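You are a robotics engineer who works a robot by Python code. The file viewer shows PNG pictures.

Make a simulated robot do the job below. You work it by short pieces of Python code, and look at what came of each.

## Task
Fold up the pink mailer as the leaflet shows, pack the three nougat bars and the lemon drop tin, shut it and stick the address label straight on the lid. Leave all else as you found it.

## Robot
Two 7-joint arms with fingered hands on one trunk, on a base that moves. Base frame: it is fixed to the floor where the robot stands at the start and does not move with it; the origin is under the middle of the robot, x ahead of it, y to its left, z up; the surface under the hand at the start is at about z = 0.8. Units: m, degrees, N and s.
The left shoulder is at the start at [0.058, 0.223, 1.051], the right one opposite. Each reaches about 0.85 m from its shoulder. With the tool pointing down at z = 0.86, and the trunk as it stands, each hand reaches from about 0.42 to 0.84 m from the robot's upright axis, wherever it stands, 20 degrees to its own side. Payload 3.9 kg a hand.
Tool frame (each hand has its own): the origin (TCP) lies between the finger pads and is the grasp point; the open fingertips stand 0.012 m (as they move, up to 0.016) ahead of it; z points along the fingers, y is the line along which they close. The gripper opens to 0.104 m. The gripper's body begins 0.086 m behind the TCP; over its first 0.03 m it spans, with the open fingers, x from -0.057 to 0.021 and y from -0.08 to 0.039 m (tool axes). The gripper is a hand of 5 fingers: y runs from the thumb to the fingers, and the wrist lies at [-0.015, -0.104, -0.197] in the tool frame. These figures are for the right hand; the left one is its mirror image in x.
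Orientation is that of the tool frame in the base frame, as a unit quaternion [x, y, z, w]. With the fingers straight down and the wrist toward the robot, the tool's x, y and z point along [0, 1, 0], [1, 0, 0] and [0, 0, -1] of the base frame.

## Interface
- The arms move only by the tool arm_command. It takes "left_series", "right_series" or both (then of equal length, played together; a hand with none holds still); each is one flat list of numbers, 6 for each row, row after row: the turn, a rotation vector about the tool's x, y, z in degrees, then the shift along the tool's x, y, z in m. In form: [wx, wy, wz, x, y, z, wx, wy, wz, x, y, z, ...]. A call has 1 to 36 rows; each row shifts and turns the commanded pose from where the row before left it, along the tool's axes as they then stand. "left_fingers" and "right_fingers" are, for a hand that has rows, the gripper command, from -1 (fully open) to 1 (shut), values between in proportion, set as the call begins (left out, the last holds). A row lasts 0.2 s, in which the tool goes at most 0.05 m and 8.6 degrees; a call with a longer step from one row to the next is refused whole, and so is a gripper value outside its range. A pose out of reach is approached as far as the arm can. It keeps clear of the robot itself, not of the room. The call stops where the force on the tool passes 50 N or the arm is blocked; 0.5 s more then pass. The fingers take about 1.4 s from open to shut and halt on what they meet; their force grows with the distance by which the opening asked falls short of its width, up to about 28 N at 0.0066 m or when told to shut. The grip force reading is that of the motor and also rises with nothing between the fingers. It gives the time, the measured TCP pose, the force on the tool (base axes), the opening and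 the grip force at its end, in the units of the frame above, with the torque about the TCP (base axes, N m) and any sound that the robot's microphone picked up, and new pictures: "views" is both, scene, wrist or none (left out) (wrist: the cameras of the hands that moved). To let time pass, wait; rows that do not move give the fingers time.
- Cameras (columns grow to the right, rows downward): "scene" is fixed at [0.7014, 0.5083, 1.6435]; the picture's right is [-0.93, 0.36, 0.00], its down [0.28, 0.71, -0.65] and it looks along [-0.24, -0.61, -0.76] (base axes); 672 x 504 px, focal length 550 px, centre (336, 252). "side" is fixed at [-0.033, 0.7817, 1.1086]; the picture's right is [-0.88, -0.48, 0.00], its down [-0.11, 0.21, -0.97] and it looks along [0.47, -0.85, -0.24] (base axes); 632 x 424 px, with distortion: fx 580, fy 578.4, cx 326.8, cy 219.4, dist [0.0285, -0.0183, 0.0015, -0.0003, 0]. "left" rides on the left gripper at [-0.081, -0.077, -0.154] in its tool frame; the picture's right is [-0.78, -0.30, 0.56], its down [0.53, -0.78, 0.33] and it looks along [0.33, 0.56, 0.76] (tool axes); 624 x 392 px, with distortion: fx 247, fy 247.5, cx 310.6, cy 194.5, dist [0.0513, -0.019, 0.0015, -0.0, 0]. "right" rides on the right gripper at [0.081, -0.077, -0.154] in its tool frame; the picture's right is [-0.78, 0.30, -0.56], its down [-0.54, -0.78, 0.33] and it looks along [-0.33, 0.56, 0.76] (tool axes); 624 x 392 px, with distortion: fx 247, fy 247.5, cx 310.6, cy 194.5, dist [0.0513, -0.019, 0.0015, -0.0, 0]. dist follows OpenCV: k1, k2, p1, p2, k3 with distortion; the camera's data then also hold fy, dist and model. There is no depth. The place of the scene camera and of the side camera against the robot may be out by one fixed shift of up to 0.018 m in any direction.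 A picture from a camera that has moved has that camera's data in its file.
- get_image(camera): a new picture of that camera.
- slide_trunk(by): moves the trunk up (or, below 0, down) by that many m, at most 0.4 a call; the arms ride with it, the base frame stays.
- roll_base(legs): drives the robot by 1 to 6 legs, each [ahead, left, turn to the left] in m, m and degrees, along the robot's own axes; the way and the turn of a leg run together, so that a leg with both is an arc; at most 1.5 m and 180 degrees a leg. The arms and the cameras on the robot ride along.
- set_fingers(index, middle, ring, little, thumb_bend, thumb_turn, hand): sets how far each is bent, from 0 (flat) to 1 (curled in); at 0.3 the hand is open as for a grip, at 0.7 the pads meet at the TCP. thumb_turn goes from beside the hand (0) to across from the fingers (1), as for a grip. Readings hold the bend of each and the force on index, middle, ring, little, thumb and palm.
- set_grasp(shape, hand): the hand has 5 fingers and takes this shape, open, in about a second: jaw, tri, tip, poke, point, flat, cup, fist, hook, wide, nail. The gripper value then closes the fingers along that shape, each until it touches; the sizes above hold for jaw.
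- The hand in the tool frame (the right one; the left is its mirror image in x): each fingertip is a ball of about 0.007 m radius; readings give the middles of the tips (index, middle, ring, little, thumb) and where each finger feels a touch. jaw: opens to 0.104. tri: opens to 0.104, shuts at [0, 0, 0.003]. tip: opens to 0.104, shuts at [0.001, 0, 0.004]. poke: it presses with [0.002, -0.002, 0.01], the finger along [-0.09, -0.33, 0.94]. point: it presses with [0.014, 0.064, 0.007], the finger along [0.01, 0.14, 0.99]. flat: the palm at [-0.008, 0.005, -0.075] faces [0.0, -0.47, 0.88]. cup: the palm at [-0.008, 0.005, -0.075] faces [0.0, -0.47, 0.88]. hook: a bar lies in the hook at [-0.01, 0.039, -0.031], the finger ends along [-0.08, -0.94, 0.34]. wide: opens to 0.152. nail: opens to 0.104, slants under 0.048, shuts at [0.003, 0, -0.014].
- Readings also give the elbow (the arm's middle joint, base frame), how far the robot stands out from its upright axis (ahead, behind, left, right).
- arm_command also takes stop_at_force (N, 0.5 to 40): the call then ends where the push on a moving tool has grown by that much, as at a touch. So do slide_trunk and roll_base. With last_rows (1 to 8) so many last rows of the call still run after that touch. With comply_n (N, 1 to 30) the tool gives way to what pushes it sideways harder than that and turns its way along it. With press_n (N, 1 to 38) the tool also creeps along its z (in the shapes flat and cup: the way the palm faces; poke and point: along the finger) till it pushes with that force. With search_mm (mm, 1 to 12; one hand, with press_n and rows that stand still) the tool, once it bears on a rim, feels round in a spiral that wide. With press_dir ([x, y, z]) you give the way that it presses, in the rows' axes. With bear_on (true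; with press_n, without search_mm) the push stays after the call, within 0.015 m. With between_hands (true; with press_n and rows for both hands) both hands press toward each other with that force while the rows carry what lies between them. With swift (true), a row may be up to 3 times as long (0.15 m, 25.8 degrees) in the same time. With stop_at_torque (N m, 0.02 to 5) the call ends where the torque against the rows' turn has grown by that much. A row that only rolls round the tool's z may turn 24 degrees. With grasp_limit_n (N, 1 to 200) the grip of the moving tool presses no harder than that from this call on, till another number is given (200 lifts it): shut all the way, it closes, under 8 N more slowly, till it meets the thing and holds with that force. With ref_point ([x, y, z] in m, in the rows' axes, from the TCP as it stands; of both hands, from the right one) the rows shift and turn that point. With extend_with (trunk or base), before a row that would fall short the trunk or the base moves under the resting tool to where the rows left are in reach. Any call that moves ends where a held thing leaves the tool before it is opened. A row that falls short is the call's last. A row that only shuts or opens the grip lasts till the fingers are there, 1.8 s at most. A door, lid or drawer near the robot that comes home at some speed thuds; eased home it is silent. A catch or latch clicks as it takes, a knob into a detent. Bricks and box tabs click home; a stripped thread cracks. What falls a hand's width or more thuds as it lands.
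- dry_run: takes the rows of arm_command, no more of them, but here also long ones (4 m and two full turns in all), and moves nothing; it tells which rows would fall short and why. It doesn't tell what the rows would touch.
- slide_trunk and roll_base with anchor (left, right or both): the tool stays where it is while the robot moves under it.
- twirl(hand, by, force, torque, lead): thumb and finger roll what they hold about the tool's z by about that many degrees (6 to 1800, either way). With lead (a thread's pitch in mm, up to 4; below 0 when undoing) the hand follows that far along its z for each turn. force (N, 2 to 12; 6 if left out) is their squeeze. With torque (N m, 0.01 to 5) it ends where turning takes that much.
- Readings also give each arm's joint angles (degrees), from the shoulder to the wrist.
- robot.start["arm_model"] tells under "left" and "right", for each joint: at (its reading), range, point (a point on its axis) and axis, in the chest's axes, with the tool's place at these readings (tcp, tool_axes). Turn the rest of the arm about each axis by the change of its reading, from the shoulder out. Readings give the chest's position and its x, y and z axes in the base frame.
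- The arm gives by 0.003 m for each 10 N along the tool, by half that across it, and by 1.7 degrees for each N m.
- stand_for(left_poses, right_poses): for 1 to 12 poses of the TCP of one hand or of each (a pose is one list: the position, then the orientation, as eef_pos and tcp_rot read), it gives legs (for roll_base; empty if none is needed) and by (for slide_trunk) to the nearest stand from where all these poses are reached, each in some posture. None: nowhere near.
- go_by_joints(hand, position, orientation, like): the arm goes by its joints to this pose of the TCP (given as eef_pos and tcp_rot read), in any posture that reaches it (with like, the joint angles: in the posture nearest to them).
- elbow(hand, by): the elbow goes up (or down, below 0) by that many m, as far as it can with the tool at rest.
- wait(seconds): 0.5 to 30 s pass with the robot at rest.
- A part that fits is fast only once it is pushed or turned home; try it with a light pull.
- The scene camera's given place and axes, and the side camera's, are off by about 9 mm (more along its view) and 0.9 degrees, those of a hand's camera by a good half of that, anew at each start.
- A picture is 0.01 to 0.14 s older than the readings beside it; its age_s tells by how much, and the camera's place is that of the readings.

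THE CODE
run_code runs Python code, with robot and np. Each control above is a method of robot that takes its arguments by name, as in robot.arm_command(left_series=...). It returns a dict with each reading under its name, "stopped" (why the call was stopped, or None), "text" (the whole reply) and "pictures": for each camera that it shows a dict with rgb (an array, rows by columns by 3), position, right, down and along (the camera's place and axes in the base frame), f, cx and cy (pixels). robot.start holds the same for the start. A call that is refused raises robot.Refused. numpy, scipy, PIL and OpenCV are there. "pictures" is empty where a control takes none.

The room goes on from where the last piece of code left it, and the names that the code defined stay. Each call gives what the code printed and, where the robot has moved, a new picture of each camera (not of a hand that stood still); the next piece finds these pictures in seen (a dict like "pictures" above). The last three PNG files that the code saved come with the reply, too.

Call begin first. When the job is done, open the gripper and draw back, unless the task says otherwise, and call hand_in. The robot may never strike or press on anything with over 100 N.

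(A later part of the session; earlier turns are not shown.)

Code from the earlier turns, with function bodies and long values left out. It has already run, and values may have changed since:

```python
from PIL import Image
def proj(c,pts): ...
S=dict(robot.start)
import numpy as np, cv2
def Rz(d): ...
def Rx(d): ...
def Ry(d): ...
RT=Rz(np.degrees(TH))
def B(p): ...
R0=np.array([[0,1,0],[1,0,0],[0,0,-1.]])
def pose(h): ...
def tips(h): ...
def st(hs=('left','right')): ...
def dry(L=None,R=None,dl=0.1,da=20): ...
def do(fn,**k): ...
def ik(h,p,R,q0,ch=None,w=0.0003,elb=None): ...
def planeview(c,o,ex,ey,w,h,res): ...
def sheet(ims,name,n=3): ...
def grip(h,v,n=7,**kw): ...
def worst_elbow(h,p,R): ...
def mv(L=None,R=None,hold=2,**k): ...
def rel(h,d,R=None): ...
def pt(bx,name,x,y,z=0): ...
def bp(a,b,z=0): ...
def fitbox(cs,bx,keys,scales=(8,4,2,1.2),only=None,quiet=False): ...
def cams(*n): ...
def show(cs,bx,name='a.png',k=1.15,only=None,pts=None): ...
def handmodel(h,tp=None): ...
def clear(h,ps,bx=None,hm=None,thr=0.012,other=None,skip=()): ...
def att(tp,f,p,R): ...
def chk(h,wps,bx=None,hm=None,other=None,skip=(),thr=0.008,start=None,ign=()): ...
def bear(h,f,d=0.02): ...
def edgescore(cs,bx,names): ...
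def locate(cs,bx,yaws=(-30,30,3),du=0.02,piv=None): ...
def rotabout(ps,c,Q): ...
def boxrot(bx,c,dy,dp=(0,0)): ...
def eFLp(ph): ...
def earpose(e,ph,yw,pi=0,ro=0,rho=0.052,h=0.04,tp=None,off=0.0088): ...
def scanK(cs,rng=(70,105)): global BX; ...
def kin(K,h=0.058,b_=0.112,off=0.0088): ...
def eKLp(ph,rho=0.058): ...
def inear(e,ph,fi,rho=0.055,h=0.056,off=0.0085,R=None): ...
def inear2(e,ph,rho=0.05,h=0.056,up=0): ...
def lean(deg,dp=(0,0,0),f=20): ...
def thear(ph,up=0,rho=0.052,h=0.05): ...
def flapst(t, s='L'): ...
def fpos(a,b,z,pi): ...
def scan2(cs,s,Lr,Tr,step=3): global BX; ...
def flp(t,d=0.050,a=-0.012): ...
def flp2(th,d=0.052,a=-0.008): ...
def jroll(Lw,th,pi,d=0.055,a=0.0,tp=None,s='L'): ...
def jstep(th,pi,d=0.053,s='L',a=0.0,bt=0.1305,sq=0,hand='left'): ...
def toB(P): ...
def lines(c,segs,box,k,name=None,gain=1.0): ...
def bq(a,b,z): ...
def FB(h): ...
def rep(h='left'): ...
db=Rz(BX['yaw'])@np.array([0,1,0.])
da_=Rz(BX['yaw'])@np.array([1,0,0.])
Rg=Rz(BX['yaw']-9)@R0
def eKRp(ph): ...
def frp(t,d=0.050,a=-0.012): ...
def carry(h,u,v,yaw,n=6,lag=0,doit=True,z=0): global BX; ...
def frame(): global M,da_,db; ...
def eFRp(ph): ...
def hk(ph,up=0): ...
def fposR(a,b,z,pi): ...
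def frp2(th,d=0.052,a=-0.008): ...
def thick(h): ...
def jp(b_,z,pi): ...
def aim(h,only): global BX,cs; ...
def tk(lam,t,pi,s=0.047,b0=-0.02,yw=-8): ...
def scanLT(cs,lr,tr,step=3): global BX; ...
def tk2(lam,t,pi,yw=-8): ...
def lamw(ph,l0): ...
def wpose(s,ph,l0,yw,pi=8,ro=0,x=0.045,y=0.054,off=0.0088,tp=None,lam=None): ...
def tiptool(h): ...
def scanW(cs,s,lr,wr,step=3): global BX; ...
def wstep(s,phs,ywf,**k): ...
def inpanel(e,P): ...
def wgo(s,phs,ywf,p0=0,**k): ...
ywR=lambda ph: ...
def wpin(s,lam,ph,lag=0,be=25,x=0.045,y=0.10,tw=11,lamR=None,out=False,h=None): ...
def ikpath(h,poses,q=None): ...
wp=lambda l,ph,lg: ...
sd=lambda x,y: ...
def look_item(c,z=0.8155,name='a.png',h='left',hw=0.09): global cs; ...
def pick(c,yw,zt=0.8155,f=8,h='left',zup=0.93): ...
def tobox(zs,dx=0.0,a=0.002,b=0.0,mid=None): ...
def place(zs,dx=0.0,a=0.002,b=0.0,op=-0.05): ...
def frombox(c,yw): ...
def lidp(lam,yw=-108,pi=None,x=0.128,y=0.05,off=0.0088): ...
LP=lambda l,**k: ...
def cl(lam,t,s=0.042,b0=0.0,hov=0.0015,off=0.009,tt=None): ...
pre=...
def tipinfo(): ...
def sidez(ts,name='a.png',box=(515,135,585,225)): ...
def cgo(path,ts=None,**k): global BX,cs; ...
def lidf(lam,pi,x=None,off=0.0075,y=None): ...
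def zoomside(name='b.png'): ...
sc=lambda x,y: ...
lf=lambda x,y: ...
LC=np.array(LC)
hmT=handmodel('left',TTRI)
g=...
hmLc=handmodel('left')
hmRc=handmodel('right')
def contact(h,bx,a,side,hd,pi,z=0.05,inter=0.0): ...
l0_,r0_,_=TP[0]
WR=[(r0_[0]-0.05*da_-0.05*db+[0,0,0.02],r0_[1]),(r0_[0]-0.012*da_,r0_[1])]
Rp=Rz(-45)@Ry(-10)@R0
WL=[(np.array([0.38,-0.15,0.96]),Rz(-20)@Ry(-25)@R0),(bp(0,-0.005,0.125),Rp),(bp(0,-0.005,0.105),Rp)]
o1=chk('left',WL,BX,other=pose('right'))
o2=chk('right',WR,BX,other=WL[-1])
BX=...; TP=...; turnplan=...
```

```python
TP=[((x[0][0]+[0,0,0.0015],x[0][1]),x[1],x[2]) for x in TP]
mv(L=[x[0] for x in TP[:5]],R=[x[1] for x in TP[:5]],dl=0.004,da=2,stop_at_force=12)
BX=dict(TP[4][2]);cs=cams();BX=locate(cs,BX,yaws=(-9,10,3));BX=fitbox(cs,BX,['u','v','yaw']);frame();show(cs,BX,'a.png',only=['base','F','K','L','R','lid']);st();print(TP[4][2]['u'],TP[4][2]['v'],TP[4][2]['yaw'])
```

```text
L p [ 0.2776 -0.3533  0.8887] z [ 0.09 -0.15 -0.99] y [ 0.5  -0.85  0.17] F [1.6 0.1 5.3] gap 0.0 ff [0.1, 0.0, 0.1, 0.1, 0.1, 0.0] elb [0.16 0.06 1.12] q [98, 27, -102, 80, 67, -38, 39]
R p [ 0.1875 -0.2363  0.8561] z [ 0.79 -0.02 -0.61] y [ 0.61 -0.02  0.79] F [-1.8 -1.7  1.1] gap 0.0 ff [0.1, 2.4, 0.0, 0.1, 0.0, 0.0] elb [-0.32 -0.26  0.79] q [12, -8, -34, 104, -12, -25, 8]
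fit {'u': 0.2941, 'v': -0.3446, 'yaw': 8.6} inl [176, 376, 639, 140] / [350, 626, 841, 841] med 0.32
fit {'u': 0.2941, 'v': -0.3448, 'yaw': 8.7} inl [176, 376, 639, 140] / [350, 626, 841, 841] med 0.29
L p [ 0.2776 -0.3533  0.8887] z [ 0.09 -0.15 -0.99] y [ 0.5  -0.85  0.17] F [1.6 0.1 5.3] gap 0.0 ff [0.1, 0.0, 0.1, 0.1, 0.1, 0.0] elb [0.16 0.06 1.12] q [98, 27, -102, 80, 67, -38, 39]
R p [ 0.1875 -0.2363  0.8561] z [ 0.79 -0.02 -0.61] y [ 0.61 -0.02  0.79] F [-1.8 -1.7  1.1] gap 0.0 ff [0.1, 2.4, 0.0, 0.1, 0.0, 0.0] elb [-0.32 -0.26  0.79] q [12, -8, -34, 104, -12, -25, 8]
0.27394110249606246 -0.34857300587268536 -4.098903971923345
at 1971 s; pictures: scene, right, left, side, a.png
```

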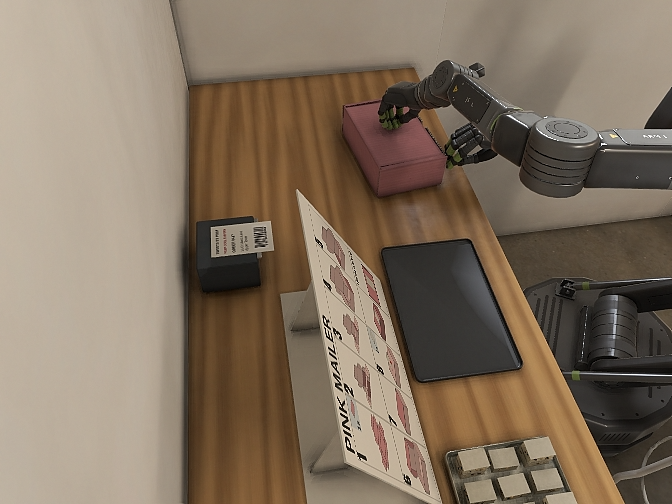

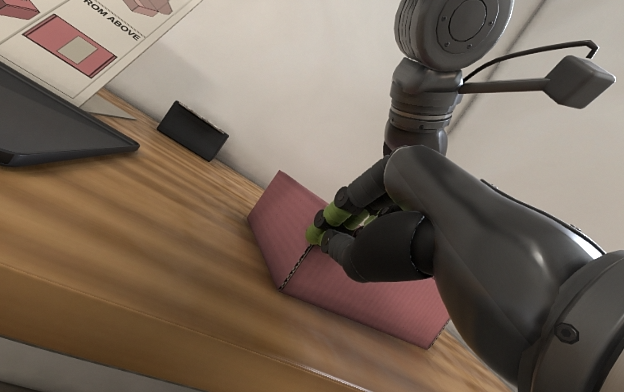

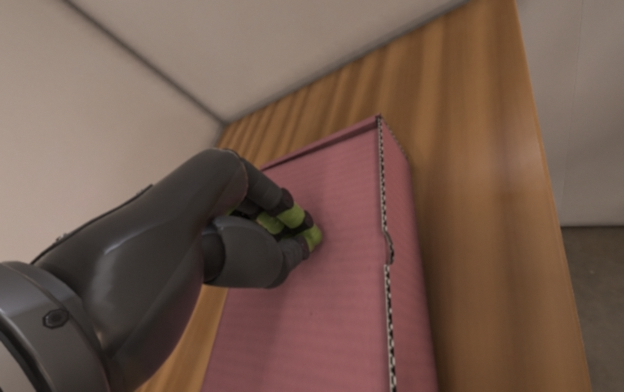

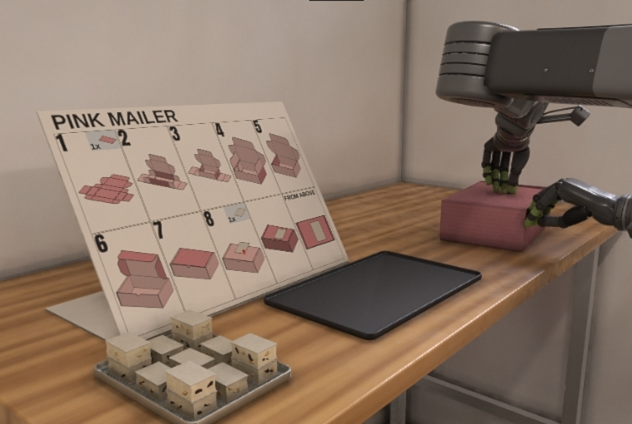

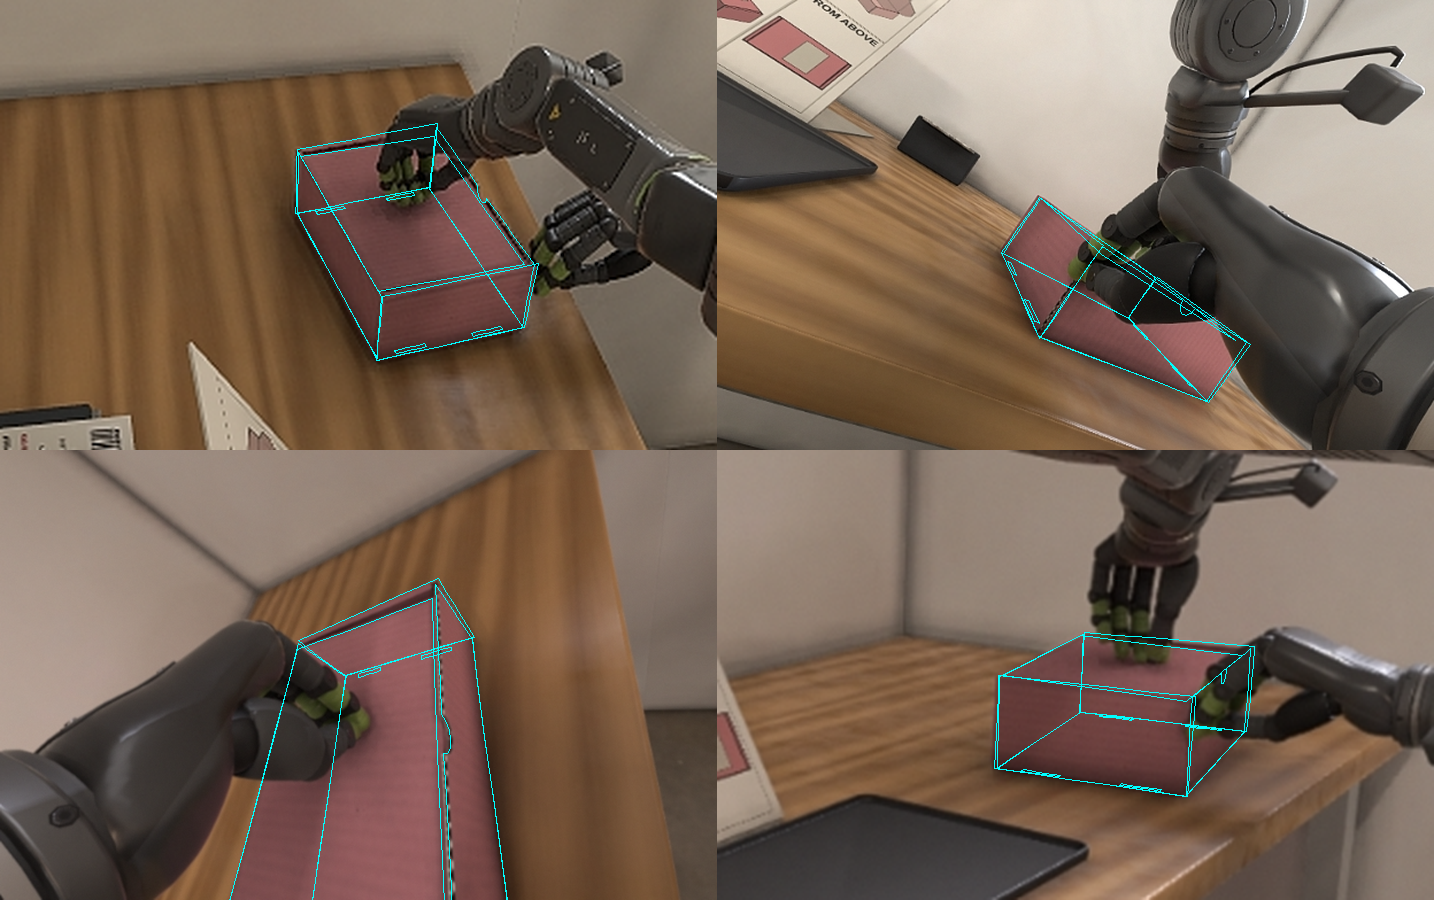

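```python
mv(R=[rel('right',-0.02*da_)],dl=0.008,quiet=True)
mv(L=[rel('left',[0,0,0.06])],dl=0.01,quiet=True)
do('set_grasp',shape='point',hand='left');do('wait',seconds=0.5);TPt=tiptool('left');print(np.round(TPt,4));hmP=handmodel('left')
def turnplan(ts,b1):
    out=[]
    for t in ts:
        bx=dict(BX,**{k:BX[k]+(b1[k]-BX[k])*t for k in ('u','v','yaw')})
        l=att(TPt,0,pt(bx,'base',0.0865,-0.06,0.066),Rz(np.interp(t,[0,1],[-25,-45]))@Ry(8)@R0)
        r_=(pt(bx,'base',-0.096,0.09,0.055),Rz(bx['yaw']+np.interp(bx['yaw'],[-28,20],[12,0]))@Ry(-48)@R0)
        out.append((l,r_,bx));print(round(bx['yaw']),ikpath('left',[l])[0][1],ikpath('right',[r_])[0][1],clear('left',l,bx,hm=hmP,thr=0.006),clear('right',r_,bx,hm=hmRc,thr=0.002,other=l))
    return out
TP=turnplan(np.linspace(0,1,7),dict(u=0.277,v=-0.33,yaw=-30))
l0_,r0_,_=TP[0]
WL=[(l0_[0]+0.008*da_+[0,0,0.05],l0_[1]),(l0_[0]+0.008*da_,l0_[1])];WR=[(r0_[0]-0.012*da_,r0_[1])]
o1=chk('left',WL,BX,other=pose('right'),thr=0.004);o2=chk('right',WR,BX,other=WL[-1],thr=0.004)
r1=dry(L=WL+[x[0] for x in TP]);r2=dry(R=WR+[x[1] for x in TP])
```

```text
[[-0.0134  0.0629 -0.0002]
 [ 0.0102 -0.008  -0.0576]
 [ 0.0247 -0.01   -0.0629]
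 [ 0.037  -0.0105 -0.0662]
 [-0.0182  0.0311 -0.0269]]
9 0.0 0.0 [(0, 'indexD', 'K'), (2, 'indexD', 'lid'), (4, 'indexM', 'K'), (4, 'indexM', 'lid')] [(-1, 'middleM', 'F'), (0, 'middleD', 'F')]
2 0.0 0.0 [(0, 'indexD', 'K'), (2, 'indexD', 'lid'), (4, 'indexM', 'K'), (4, 'indexM', 'lid')] [(-1, 'middleM', 'F'), (0, 'middleD', 'F'), (2, 'ringM', 'F')]
-4 0.0 0.0 [(0, 'indexD', 'K'), (2, 'indexD', 'lid'), (4, 'indexM', 'K'), (4, 'indexM', 'lid')] [(-1, 'middleD', 'F'), (-1, 'middleM', 'F'), (1, 'ringM', 'F'), (2, 'ringD', 'F')]
-11 0.0 0.0 [(0, 'indexD', 'K'), (2, 'indexD', 'lid'), (4, 'indexM', 'K'), (4, 'indexM', 'lid')] [(-2, 'middleM', 'F'), (-1, 'middleD', 'F'), (0, 'ringM', 'F'), (1, 'ringD', 'F')]
-17 0.0 0.0 [(0, 'indexD', 'K'), (2, 'indexD', 'lid'), (4, 'indexM', 'K'), (4, 'indexM', 'lid')] [(-2, 'middleM', 'F'), (-1, 'middleD', 'F'), (-1, 'ringM', 'F'), (0, 'ringD', 'F')]
-24 0.0 0.0 [(0, 'indexD', 'K'), (2, 'indexD', 'lid'), (4, 'indexM', 'K'), (4, 'indexM', 'lid')] [(-2, 'middleM', 'F'), (-1, 'middleD', 'F'), (-1, 'ringD', 'F'), (-1, 'ringM', 'F')]
-30 0.0 0.0 [(0, 'indexD', 'K'), (2, 'indexD', 'lid'), (4, 'indexM', 'K'), (4, 'indexM', 'lid')] [(-2, 'middleM', 'F'), (-2, 'ringM', 'F'), (-1, 'middleD', 'F'), (-1, 'ringD', 'F')]
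chk left ok
chk right ok
every row is in reach
left fingertips at the last pose, as now bent (base frame): [[0.24, -0.478, 0.868], [0.225, -0.413, 0.935], [0.236, -0.403, 0.941], [0.246, -0.397, 0.945], [0.221, -0.457, 0.899]]
every row is in reach
right fingertips at the last pose, as now bent (base frame): [[0.205, -0.24, 0.856], [0.196, -0.255, 0.856], [0.187, -0.27, 0.86], [0.174, -0.279, 0.87], [0.199, -0.245, 0.861]]
at 1978 s; pictures: scene, right, left, side
```

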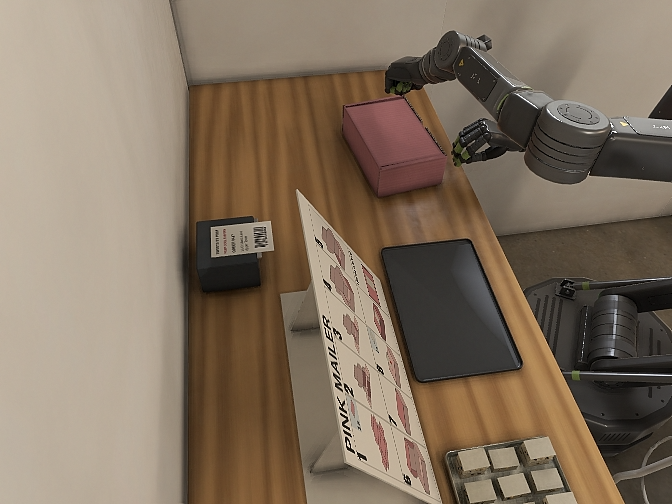

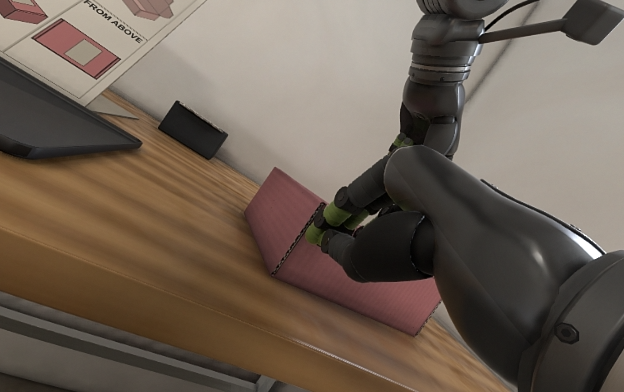

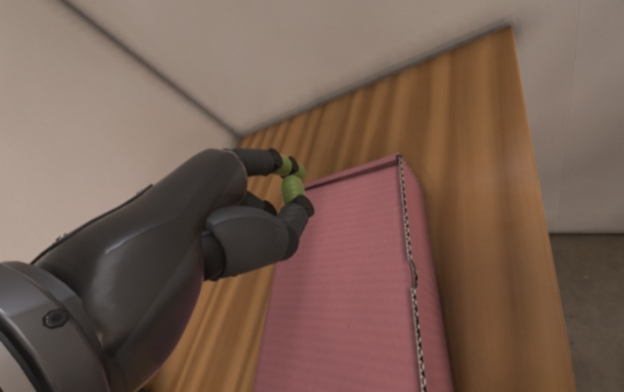

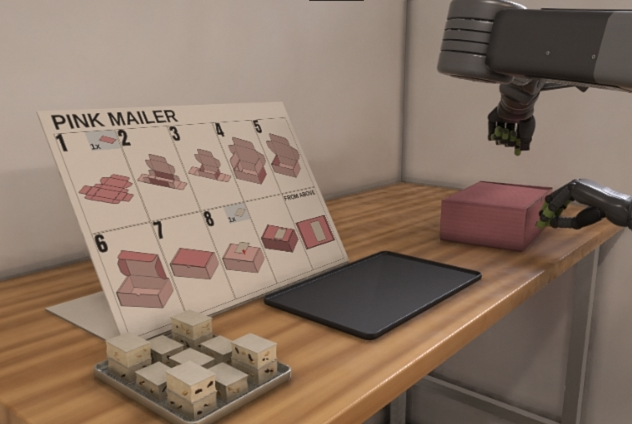

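```python
TP=turnplan(np.linspace(0,1,7),dict(u=0.277,v=-0.338,yaw=-30))
mv(L=WL,dl=0.01,da=4,stop_at_force=5);mv(R=WR,dl=0.008,da=3,quiet=True)
mv(L=[x[0] for x in TP],R=[x[1] for x in TP],dl=0.004,da=2,stop_at_force=10)
BX=dict(TP[-1][2]);cs=cams();BX=locate(cs,BX,yaws=(-6,16,3));BX=fitbox(cs,BX,['u','v','yaw']);frame();show(cs,BX,'a.png',only=['base','F','K','L','R','lid']);st()
```

```text
9 0.0 0.0 [(0, 'indexD', 'K'), (2, 'indexD', 'lid'), (4, 'indexM', 'K'), (4, 'indexM', 'lid')] [(-1, 'middleM', 'F'), (0, 'middleD', 'F')]
2 0.0 0.0 [(0, 'indexD', 'K'), (2, 'indexD', 'lid'), (4, 'indexM', 'K'), (4, 'indexM', 'lid')] [(-1, 'middleM', 'F'), (0, 'middleD', 'F'), (2, 'ringM', 'F')]
-4 0.0 0.0 [(0, 'indexD', 'K'), (2, 'indexD', 'lid'), (4, 'indexM', 'K'), (4, 'indexM', 'lid')] [(-1, 'middleD', 'F'), (-1, 'middleM', 'F'), (1, 'ringM', 'F'), (2, 'ringD', 'F')]
-11 0.0 0.0 [(0, 'indexD', 'K'), (2, 'indexD', 'lid'), (4, 'indexM', 'K'), (4, 'indexM', 'lid')] [(-2, 'middleM', 'F'), (-1, 'middleD', 'F'), (0, 'ringM', 'F'), (1, 'ringD', 'F')]
-17 0.0 0.0 [(0, 'indexD', 'K'), (2, 'indexD', 'lid'), (4, 'indexM', 'K'), (4, 'indexM', 'lid')] [(-2, 'middleM', 'F'), (-1, 'middleD', 'F'), (-1, 'ringM', 'F'), (0, 'ringD', 'F')]
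-24 0.0 0.0 [(0, 'indexD', 'K'), (2, 'indexD', 'lid'), (4, 'indexM', 'K'), (4, 'indexM', 'lid')] [(-2, 'middleM', 'F'), (-1, 'middleD', 'F'), (-1, 'ringD', 'F'), (-1, 'ringM', 'F')]
-30 0.0 0.0 [(0, 'indexD', 'K'), (2, 'indexD', 'lid'), (4, 'indexM', 'K'), (4, 'indexM', 'lid')] [(-2, 'middleM', 'F'), (-2, 'ringM', 'F'), (-1, 'middleD', 'F'), (-1, 'ringD', 'F')]
L p [ 0.3472 -0.3515  0.8775] z [-0.12  0.06 -0.99] y [ 0.9  -0.42 -0.13] F [-0.8 -1.   0.2] gap 0.0 ff [0.0, 0.1, 0.0, 0.0, 0.1, 0.0] elb [ 0.13 -0.04  1.11] q [98, 6, -103, 39, 81, -61, 44]
  err left [ 0.0014 -0.0001  0.0014] 0.4
L p [ 0.2872 -0.379   0.8769] z [-0.1   0.1  -0.99] y [ 0.7  -0.7  -0.14] F [ 0.8 -0.8 -0.3] gap 0.0963 ff [0.8, 0.0, 0.1, 0.0, 0.0, 0.1] elb [ 0.14 -0.03  1.12] q [98, 9, -101, 52, 83, -58, 33]
R p [ 0.2404 -0.2118  0.8567] z [ 0.71 -0.23 -0.67] y [ 0.63 -0.21  0.75] F [-1.2  0.8 -0.1] gap 0.0 ff [0.0, 1.0, 0.3, 0.0, 0.0, 0.0] elb [-0.18 -0.37  0.87] q [48, -1, -75, 89, -39, -67, 77]
fit {'u': 0.2782, 'v': -0.3372, 'yaw': -28.3} inl [156, 520, 828, 183] / [328, 614, 885, 817] med 0.43
fit {'u': 0.2783, 'v': -0.3374, 'yaw': -28.4} inl [156, 518, 825, 183] / [328, 614, 885, 817] med 0.41
L p [ 0.2872 -0.379   0.8769] z [-0.1   0.1  -0.99] y [ 0.7  -0.7  -0.14] F [ 0.8 -0.8 -0.3] gap 0.0963 ff [0.8, 0.0, 0.1, 0.0, 0.0, 0.1] elb [ 0.14 -0.03  1.12] q [98, 9, -101, 52, 83, -58, 33]
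R p [ 0.2404 -0.2118  0.8567] z [ 0.71 -0.23 -0.67] y [ 0.63 -0.21  0.75] F [-1.2  0.8 -0.1] gap 0.0 ff [0.0, 1.0, 0.3, 0.0, 0.0, 0.0] elb [-0.18 -0.37  0.87] q [48, -1, -75, 89, -39, -67, 77]
at 1994 s; pictures: scene, right, left, side, a.png
```

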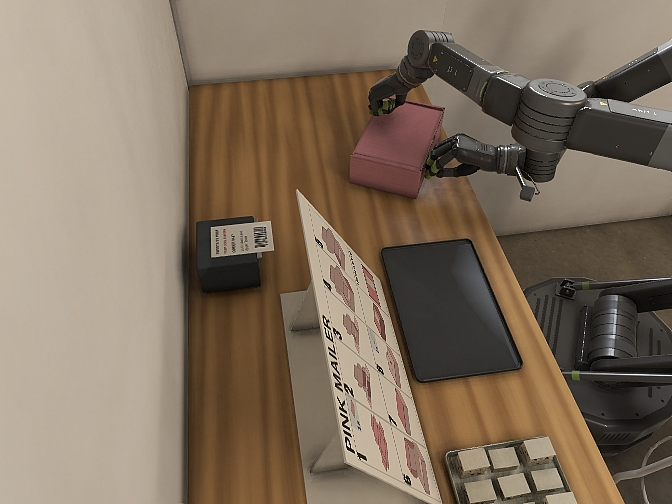

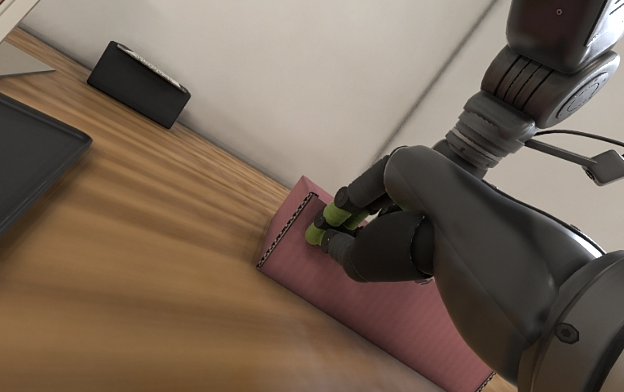

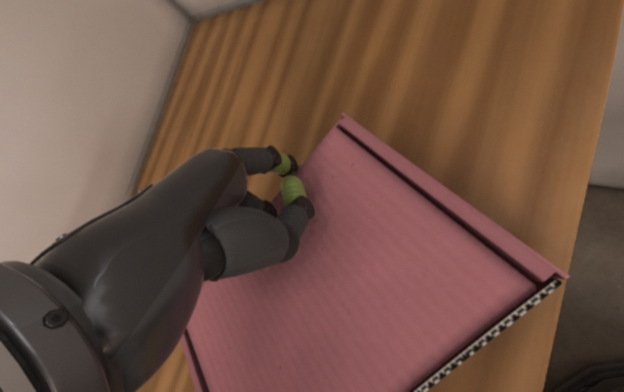

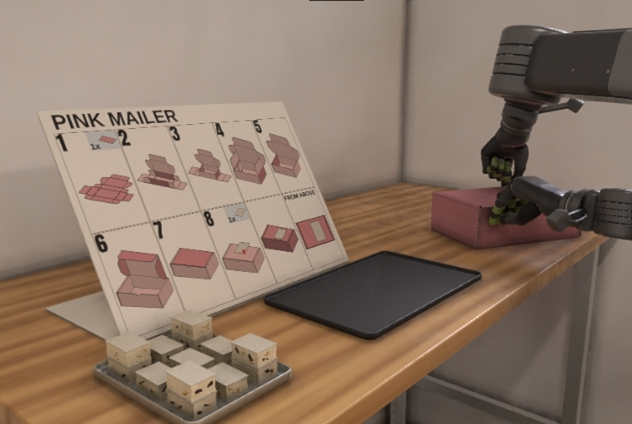

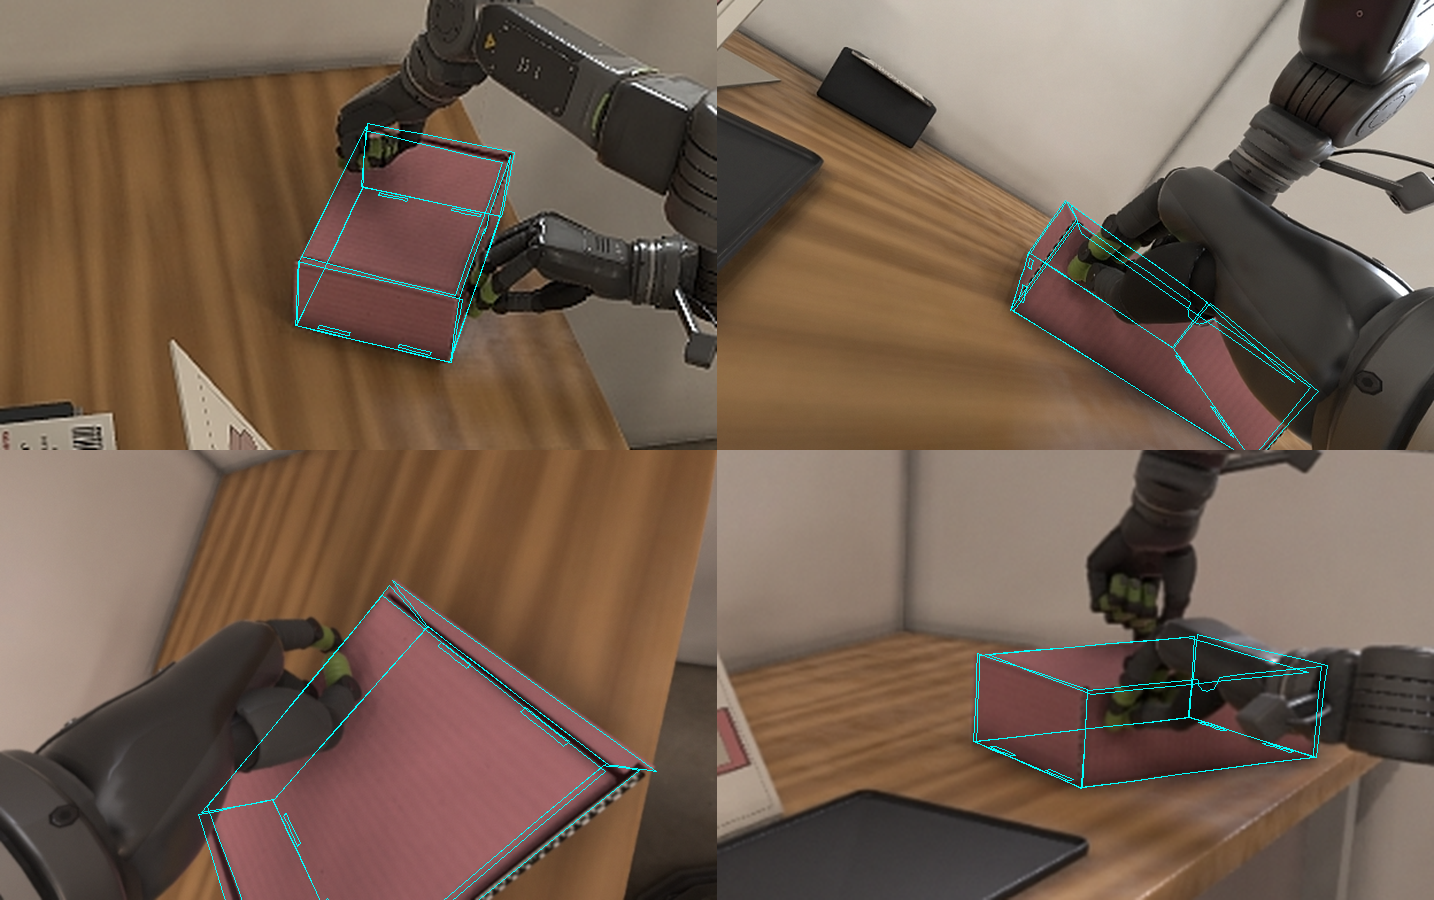

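```python
p,R=pose('left');mv(L=[(p+0.008*da_,R),(p+0.01*da_+[0,0,0.07],R)],dl=0.008,quiet=True)
p,R=pose('right')
park=(np.array([0.08,-0.50,0.95]),Rz(10)@Ry(-10)@R0)
WR=[(p-0.05*da_,R),(np.array([0.08,-0.33,0.90]),Rz(0)@Ry(-35)@R0),park]
if chk('right',WR,BX,other=pose('left'),thr=0.006,start=(p-0.01*da_,R)): mv(R=WR,dl=0.015,da=5)
do('set_grasp',shape='tri',hand='left');grip('left',1,n=6)
hmTc=handmodel('left')
cpos=np.array([-0.081,-0.077,-0.154]);cr=np.array([-0.78,-0.30,0.56]);cd=np.array([0.53,-0.78,0.33]);ca=np.array([0.33,0.56,0.76])
dirt=ca+cr*(420-310)/247+cd*(110-194)/247;dirt/=np.linalg.norm(dirt)
tg=np.array([0.44,0.11,0.875]);nrm=np.array([-0.87,0,0.49]);rng=np.random.default_rng(0);best=[]
for i in range(1500):
    R=Rz(rng.uniform(-70,60))@Ry(rng.uniform(-50,25))@Rx(rng.uniform(-30,30))@R0;d=R@dirt;co=-d@nrm
    if co<0.8: continue
    for D_ in (0.15,0.18,0.21):
        p=tg-d*D_-R@cpos
        if not clear('left',(p,R),BX,hm=hmTc,thr=0.02):
            q_,e,ea,_=ik('left',p,R,S['left_joint angles'])
            if e<0.001 and abs(q_[5])<105 and q_[3]<135: best.append((co/D_,D_,p,R))
            break
best.sort(key=lambda x:-x[0]);print(len(best),[(round(b[0],2),b[1],np.round(b[2],3),np.round(b[3][:,2],2),np.round(b[3][:,1],2)) for b in best[:3]])
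```

```text
chk right ok
R p [ 0.0816 -0.4989  0.9519] z [ 0.17  0.03 -0.98] y [0.97 0.17 0.18] F [-0.1 -0.3 -0.7] gap 0.0 ff [0.0, 0.1, 0.1, 0.0, 0.0, 0.0] elb [-0.35 -0.6   1.08] q [85, 54, -73, 103, 80, -53, 8]
  err right [0.0016 0.0011 0.0019] 0.2
237 [(np.float64(5.46), 0.15, array([0.359, 0.189, 0.86 ]), array([ 0.02,  0.31, -0.95]), array([0.74, 0.63, 0.22])), (np.float64(5.26), 0.18, array([0.362, 0.196, 0.863]), array([ 0.21,  0.22, -0.95]), array([0.84, 0.45, 0.29])), (np.float64(5.24), 0.18, array([0.351, 0.18 , 0.845]), array([ 0.14, -0.05, -0.99]), array([0.8 , 0.6 , 0.08]))]
at 2010 s; pictures: scene, right, left, side
```

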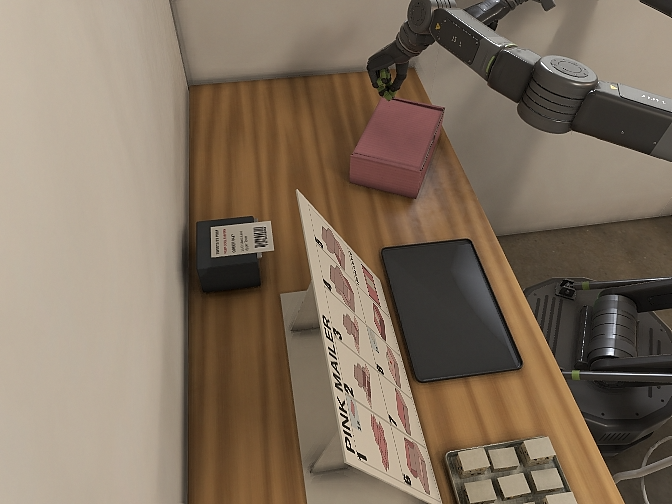

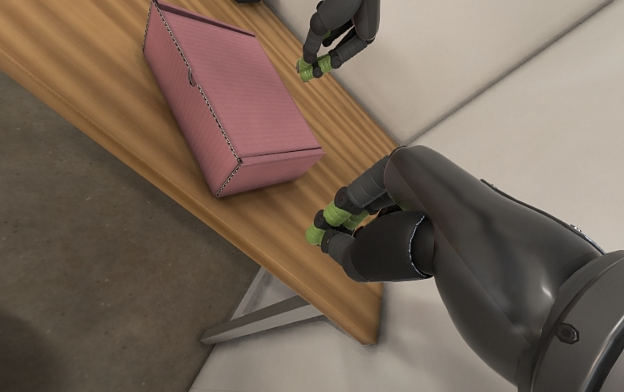

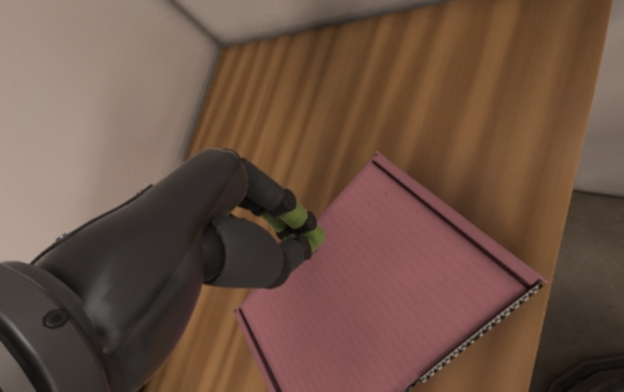

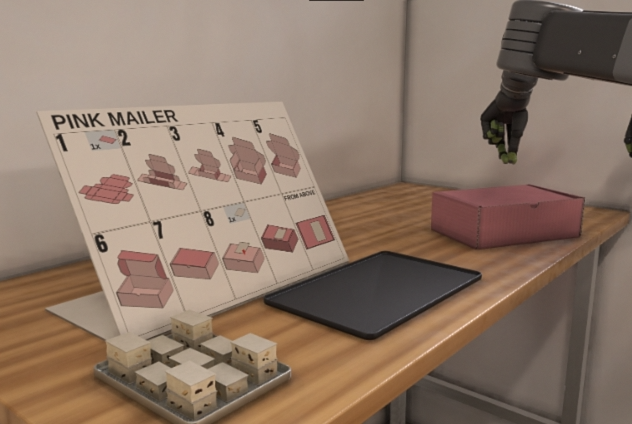

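```python
_,_,p,R=best[1]
WL=[(np.array([0.29,-0.1,0.95]),Rz(-15)@R0),(p+[-0.05,-0.02,0.03],R),(p,R)]
ok=chk('left',WL,BX,other=pose('right'),thr=0.015);r=dry(L=WL)
if ok and 'fall short' not in r['text']:
    mv(L=WL,dl=0.02,da=5);cs=cams()
    T=np.array([0.551,0.0168,1.0646]);Bm=np.array([0.402,0.014,0.8025]);ey=(Bm-T)/np.linalg.norm(Bm-T);ex=np.array([0,-1.,0])
    o=T+0.16*ey-0.27*ex
    im=planeview(cs[2],o,ex,ey,0.28,0.15,0.0002);im=im if not isinstance(im,np.ndarray) else Image.fromarray(im);im.save('a.png');print(im.size)
```

```text
chk left ok
every row is in reach
left fingertips at the last pose, as now bent (base frame): [[0.398, 0.117, 0.855], [0.391, 0.134, 0.859], [0.365, 0.136, 0.923], [0.358, 0.146, 0.928], [0.392, 0.124, 0.858]]
L p [0.3645 0.1933 0.8588] z [ 0.22  0.21 -0.95] y [0.85 0.45 0.29] F [ 0.6  1.  -0.1] gap 0.0 ff [0.1, 0.0, 0.1, 0.0, 0.0, 0.2] elb [0.06 0.35 1.11] q [102, 82, -115, 109, 30, -80, 100]
  err left [ 0.0028 -0.0028 -0.004 ] 0.5
(1400, 749)
at 2018 s; pictures: scene, left, side, a.png
```

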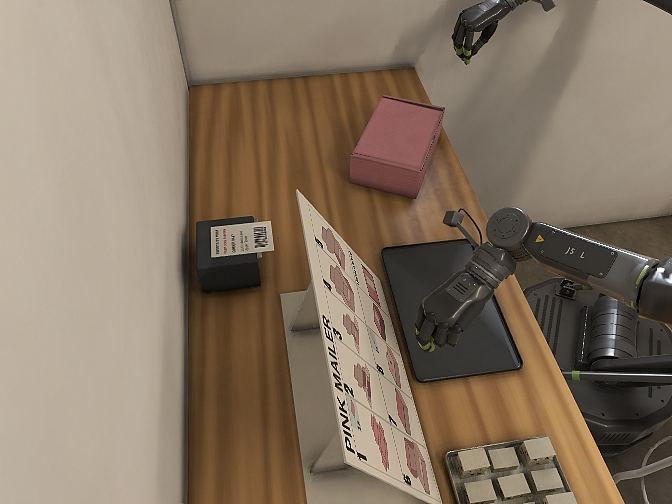

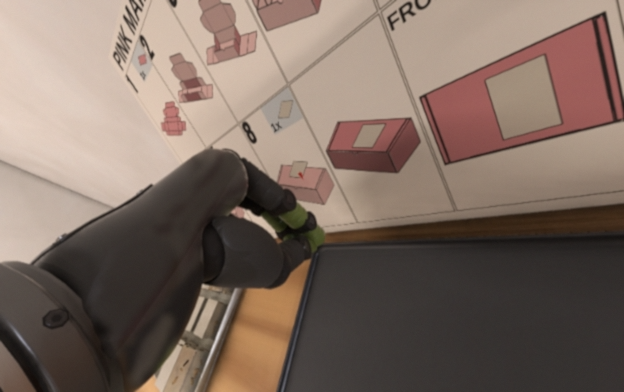

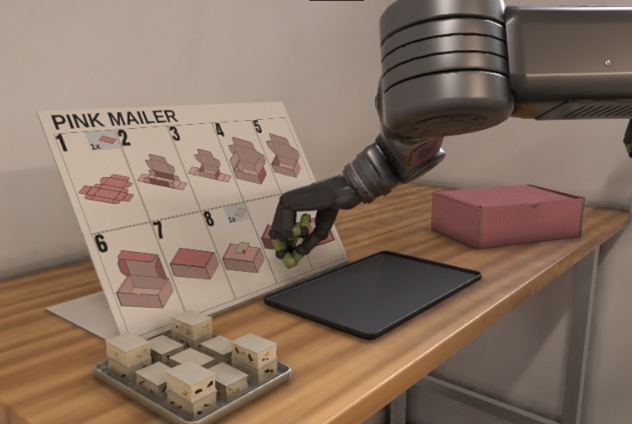

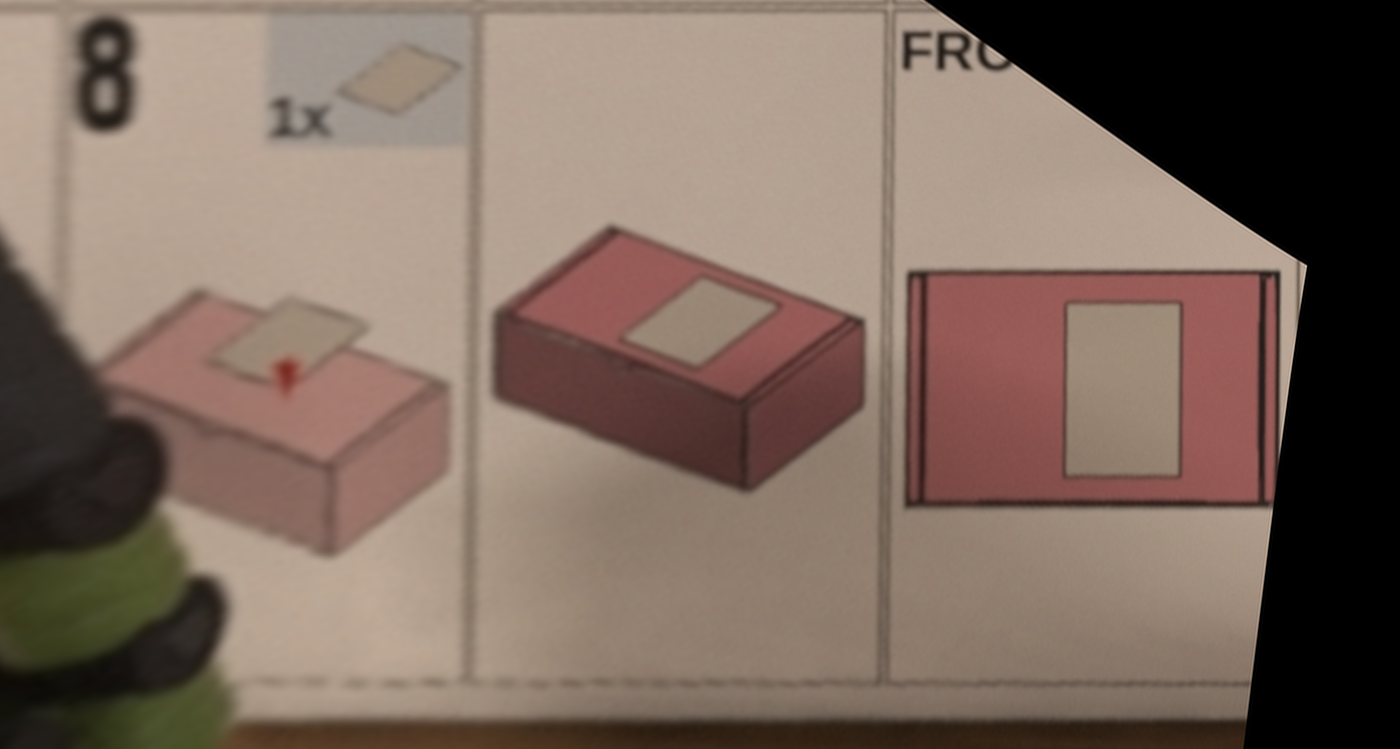

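```python
p,R=pose('left')
Rg=Rz(-0.6)@Ry(-58)@R0
mid=np.array([0.6085,-0.0677,0.8745]);g=(mid-0.003*Rg[:,2],Rg)
pre=(g[0]+[-0.045,0,0.012],Rg)
WL=[(p+[-0.05,-0.02,0.04],R),(np.array([0.33,-0.07,0.95]),Rz(0)@Ry(-15)@R0),(np.array([0.48,-0.075,0.93]),Rz(0)@Ry(-45)@R0),pre]
ok=chk('left',WL,BX,other=pose('right'),thr=0.008);r=dry(L=WL+[g])
if ok and 'fall short' not in r['text']:
    mv(L=WL[:3],dl=0.02,da=5);grip('left',0.4,n=5);mv(L=WL[3:],dl=0.01,da=4)
    cs=cams();print(np.round(tips('left'),4))
    from PIL import ImageDraw
    def zoom(c,P,k,w=700,h=460,polys=(),pts=()):
        q_=proj(c,[P])[0];x0,y0=int(q_[0]-w/k/2),int(q_[1]-h/k/2)
        im=Image.fromarray(c['rgb']).crop((x0,y0,x0+int(w/k),y0+int(h/k))).resize((int(w/k)*k,int(h/k)*k),Image.BICUBIC);d=ImageDraw.Draw(im)
        f=lambda Q:[((x+.5-x0)*k,(y+.5-y0)*k) for x,y in proj(c,Q)]
        for po,col in polys:
            Q=np.concatenate([np.linspace(po[i],po[(i+1)%len(po)],6) for i in range(len(po))]);d.line(f(Q),fill=col)
        for x,y in (f(pts) if len(pts) else []): d.ellipse((x-3,y-3,x+3,y+3),outline=(255,255,0))
        o=Image.new('RGB',(w,h));o.paste(im,(0,0));return o
    sheet([zoom(cs[i],mid,k,polys=[(LC[:4],(0,255,255))],pts=tips('left')[[0,1,4]]) for i,k in ((0,6),(2,5))],'a.png',2)
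```

```text
Traceback (most recent call last):
  File "code241", line 1, in <module>
    p,R=pose('left')
        ~~~~^^^^^^^^
TypeError: 'numpy.ndarray' object is not callable
at 2018 s; pictures: none, as the robot has not moved
```

```python
import types,dis
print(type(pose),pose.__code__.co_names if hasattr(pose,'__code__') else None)
def gl(code):
    s={i.argval for i in dis.get_instructions(code) if i.opname=='LOAD_GLOBAL'}
    for c_ in code.co_consts:
        if isinstance(c_,types.CodeType): s|=gl(c_)
    return s
use={}
for n,f in list(globals().items()):
    if isinstance(f,types.FunctionType) and f.__globals__ is globals():
        for g_ in gl(f.__code__): use.setdefault(g_,[]).append(n)
for g_,fs in sorted(use.items()):
    v=globals().get(g_)
    if v is not None and not callable(v) and not isinstance(v,types.ModuleType): print(g_,type(v).__name__,fs[:7])
```

```text
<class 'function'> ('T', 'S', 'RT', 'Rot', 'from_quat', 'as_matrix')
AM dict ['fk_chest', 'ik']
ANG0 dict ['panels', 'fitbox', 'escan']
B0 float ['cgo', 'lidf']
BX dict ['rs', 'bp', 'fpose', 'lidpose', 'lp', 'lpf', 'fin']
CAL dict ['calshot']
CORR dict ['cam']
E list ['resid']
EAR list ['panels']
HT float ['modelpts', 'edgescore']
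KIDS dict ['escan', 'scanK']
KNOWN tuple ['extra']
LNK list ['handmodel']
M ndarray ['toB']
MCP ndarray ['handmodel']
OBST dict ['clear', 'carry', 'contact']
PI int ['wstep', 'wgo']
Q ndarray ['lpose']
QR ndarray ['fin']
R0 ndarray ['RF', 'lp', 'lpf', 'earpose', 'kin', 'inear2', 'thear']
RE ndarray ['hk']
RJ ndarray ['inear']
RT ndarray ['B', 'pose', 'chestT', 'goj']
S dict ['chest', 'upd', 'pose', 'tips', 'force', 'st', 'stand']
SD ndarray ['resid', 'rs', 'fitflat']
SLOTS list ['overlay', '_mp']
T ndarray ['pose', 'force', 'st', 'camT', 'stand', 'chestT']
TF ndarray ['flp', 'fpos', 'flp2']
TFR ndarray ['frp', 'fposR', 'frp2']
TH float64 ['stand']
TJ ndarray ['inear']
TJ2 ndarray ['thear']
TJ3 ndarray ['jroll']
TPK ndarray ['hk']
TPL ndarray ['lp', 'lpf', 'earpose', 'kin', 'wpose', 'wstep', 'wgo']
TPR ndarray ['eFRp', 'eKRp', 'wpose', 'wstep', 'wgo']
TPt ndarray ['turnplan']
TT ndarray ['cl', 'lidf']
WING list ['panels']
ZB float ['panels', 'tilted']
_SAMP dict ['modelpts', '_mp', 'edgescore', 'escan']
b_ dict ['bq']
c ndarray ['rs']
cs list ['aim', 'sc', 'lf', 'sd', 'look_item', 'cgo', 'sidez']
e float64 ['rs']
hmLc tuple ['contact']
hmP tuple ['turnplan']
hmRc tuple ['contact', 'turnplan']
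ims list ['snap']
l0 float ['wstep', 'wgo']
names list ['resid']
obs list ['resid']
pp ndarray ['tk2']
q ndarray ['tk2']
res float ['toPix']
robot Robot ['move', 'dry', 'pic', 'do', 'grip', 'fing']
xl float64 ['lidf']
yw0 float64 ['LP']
at 2018 s; pictures: none, as the robot has not moved
```

```python
import dis
print(RT)
dis.dis(B)
dis.dis(pose)
```

```text
[[ 0.98325491  0.18223553  0.        ]
 [-0.18223553  0.98325491 -0.        ]
 [-0.          0.          1.        ]]
  9           RESUME                   0
              LOAD_GLOBAL              0 (np)
              LOAD_ATTR                2 (asarray)
              PUSH_NULL
              LOAD_FAST                0 (p)
              LOAD_GLOBAL              4 (float)
              CALL                     2
              LOAD_GLOBAL              6 (RT)
              LOAD_ATTR                8 (T)
              BINARY_OP                4 (@)
              RETURN_VALUE
 19           RESUME                   0

 20           LOAD_GLOBAL              1 (T + NULL)
              LOAD_GLOBAL              2 (S)
              LOAD_FAST                0 (h)
              LOAD_CONST               1 ('_eef_pos')
              BINARY_OP                0 (+)
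              BINARY_SUBSCR
              CALL                     1
              LOAD_GLOBAL              4 (RT)
              LOAD_ATTR                0 (T)
              LOAD_GLOBAL              6 (Rot)
              LOAD_ATTR                8 (from_quat)
              PUSH_NULL
              LOAD_GLOBAL              2 (S)
              LOAD_FAST                0 (h)
              LOAD_CONST               2 ('_tcp_rot')
              BINARY_OP                0 (+)
              BINARY_SUBSCR
              CALL                     1
              LOAD_ATTR               11 (as_matrix + NULL|self)
              CALL                     0
              BINARY_OP                4 (@)
              BUILD_TUPLE              2
              RETURN_VALUE
at 2018 s; pictures: none, as the robot has not moved
```

```python
def T(p): return np.asarray(p,float)@RT
print(pose('left'),pose('right')[0])
st()
import inspect
print(LC)
```

```text
(array([0.36448482, 0.19325821, 0.8588    ]), array([[-0.48790456,  0.84573355,  0.21606459],
       [ 0.86912063,  0.44767692,  0.21027293],
       [ 0.08110774,  0.29037931, -0.95346809]])) [ 0.08155136 -0.49543454  0.9512    ]
L p [0.3645 0.1933 0.8588] z [ 0.22  0.21 -0.95] y [0.85 0.45 0.29] F [ 0.6  1.  -0.1] gap 0.0 ff [0.1, 0.0, 0.1, 0.0, 0.0, 0.2] elb [0.06 0.35 1.11] q [102, 82, -115, 109, 30, -80, 100]
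R p [ 0.0816 -0.4954  0.9512] z [ 0.17  0.03 -0.98] y [0.97 0.18 0.17] F [-0.1  0.3  0. ] gap 0.0 ff [0.1, 0.0, 0.0, 0.0, 0.0, 0.1] elb [-0.34 -0.6   1.09] q [85, 54, -74, 102, 80, -52, 7]
[[ 0.71156988 -0.107109    0.87374102]
 [ 0.59591694 -0.10587567  0.8732709 ]
 [ 0.59662374 -0.02846261  0.87431899]
 [ 0.71291899 -0.02956011  0.87585067]
 [ 0.62459249 -0.11804719  0.87090788]
 [ 0.62427702 -0.01711653  0.87294874]
 [ 0.73874898 -0.12684982  0.87133591]
 [ 0.62858697 -0.12483623  0.87391146]
 [ 0.73884387 -0.00855369  0.87187571]
 [ 0.63085188 -0.01011151  0.79907484]]
at 2018 s; pictures: none, as the robot has not moved
```

```python
Rg=Rz(-0.6)@Ry(-58)@R0
mid=np.array([0.6085,-0.0677,0.8745]); Pg=mid-0.003*Rg[:,2]
pre=Pg+np.array([-0.045,0,0.012])
p0,R_=pose('left')
wl=[(p0+np.array([-0.05,-0.02,0.04]),R_),(np.array([0.33,-0.07,0.95]),Ry(-15)@R0),(np.array([0.48,-0.075,0.93]),Ry(-45)@R0)]
r=dry(L=wl+[(pre,Rg),(Pg,Rg)]); print(r['text'][:600])
try:
    print(chk('left',wl+[(pre,Rg)],BX,hm=hmT))
except Exception as ex: print('chk',ex)
```

```text
every row is in reach
left fingertips at the last pose, as now bent (base frame): [[0.585, -0.186, 0.875], [0.586, -0.168, 0.876], [0.53, -0.14, 0.907], [0.528, -0.128, 0.908], [0.583, -0.176, 0.874]]
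every row is in reach
left fingertips at the last pose, as now bent (base frame): [[0.585, -0.186, 0.875], [0.586, -0.168, 0.876], [0.53, -0.14, 0.907], [0.528, -0.128, 0.908], [0.583, -0.176, 0.874]]
chk left ok
True
at 2018 s; pictures: scene, side
```

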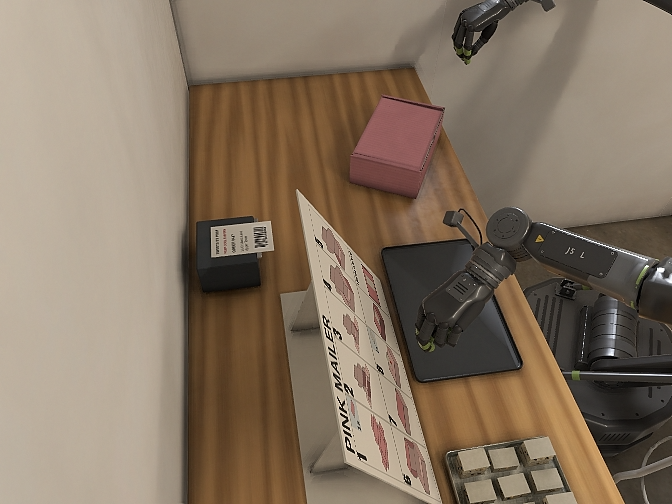

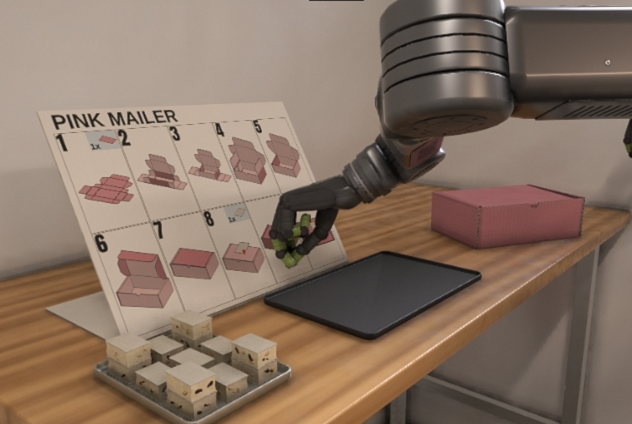

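```python
r=mv(L=wl); st()
grip('left',0.4); st()
print(tips('left'))
```

```text
L p [ 0.4792 -0.0754  0.9307] z [ 0.7   0.   -0.71] y [ 0.71 -0.    0.7 ] F [0.2 0.7 0.7] gap 0.0 ff [0.0, 0.0, 0.1, 0.0, 0.1, 0.0] elb [0.15 0.2  1.11] q [97, 51, -112, 91, 1, -69, 109]
L p [ 0.4792 -0.0754  0.9307] z [ 0.7   0.   -0.71] y [ 0.71 -0.    0.7 ] F [0.2 0.7 0.7] gap 0.0 ff [0.0, 0.0, 0.1, 0.0, 0.1, 0.0] elb [0.15 0.2  1.11] q [97, 51, -112, 91, 1, -69, 109]
R p [ 0.0819 -0.4971  0.9513] z [ 0.17  0.03 -0.98] y [0.97 0.17 0.17] F [ 0.5  0.5 -0.3] gap 0.0 ff [0.0, 0.0, 0.0, 0.1, 0.0, 0.0] elb [-0.34 -0.6   1.08] q [86, 54, -74, 102, 81, -53, 8]
L p [ 0.478  -0.075   0.9308] z [ 0.7   0.   -0.71] y [ 0.71 -0.    0.7 ] F [ 0.5 -0.   0.7] gap 0.0288 ff [0.0, 0.0, 0.0, 0.0, 0.1, 0.1] elb [0.15 0.2  1.11] q [97, 51, -112, 91, 2, -69, 109]
R p [ 0.0819 -0.497   0.9513] z [ 0.17  0.03 -0.98] y [0.97 0.17 0.17] F [-0.2 -0.5 -0.6] gap 0.0 ff [0.0, 0.0, 0.0, 0.0, 0.0, 0.0] elb [-0.34 -0.6   1.08] q [86, 54, -74, 102, 81, -53, 8]
[[ 0.49638325 -0.08366658  0.94318272]
 [ 0.49667343 -0.06576712  0.94390045]
 [ 0.43381212 -0.04986293  0.96560071]
 [ 0.42894571 -0.03866349  0.96866349]
 [ 0.46326753 -0.07453699  0.91196575]]
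at 2025 s; pictures: scene, left, side
```

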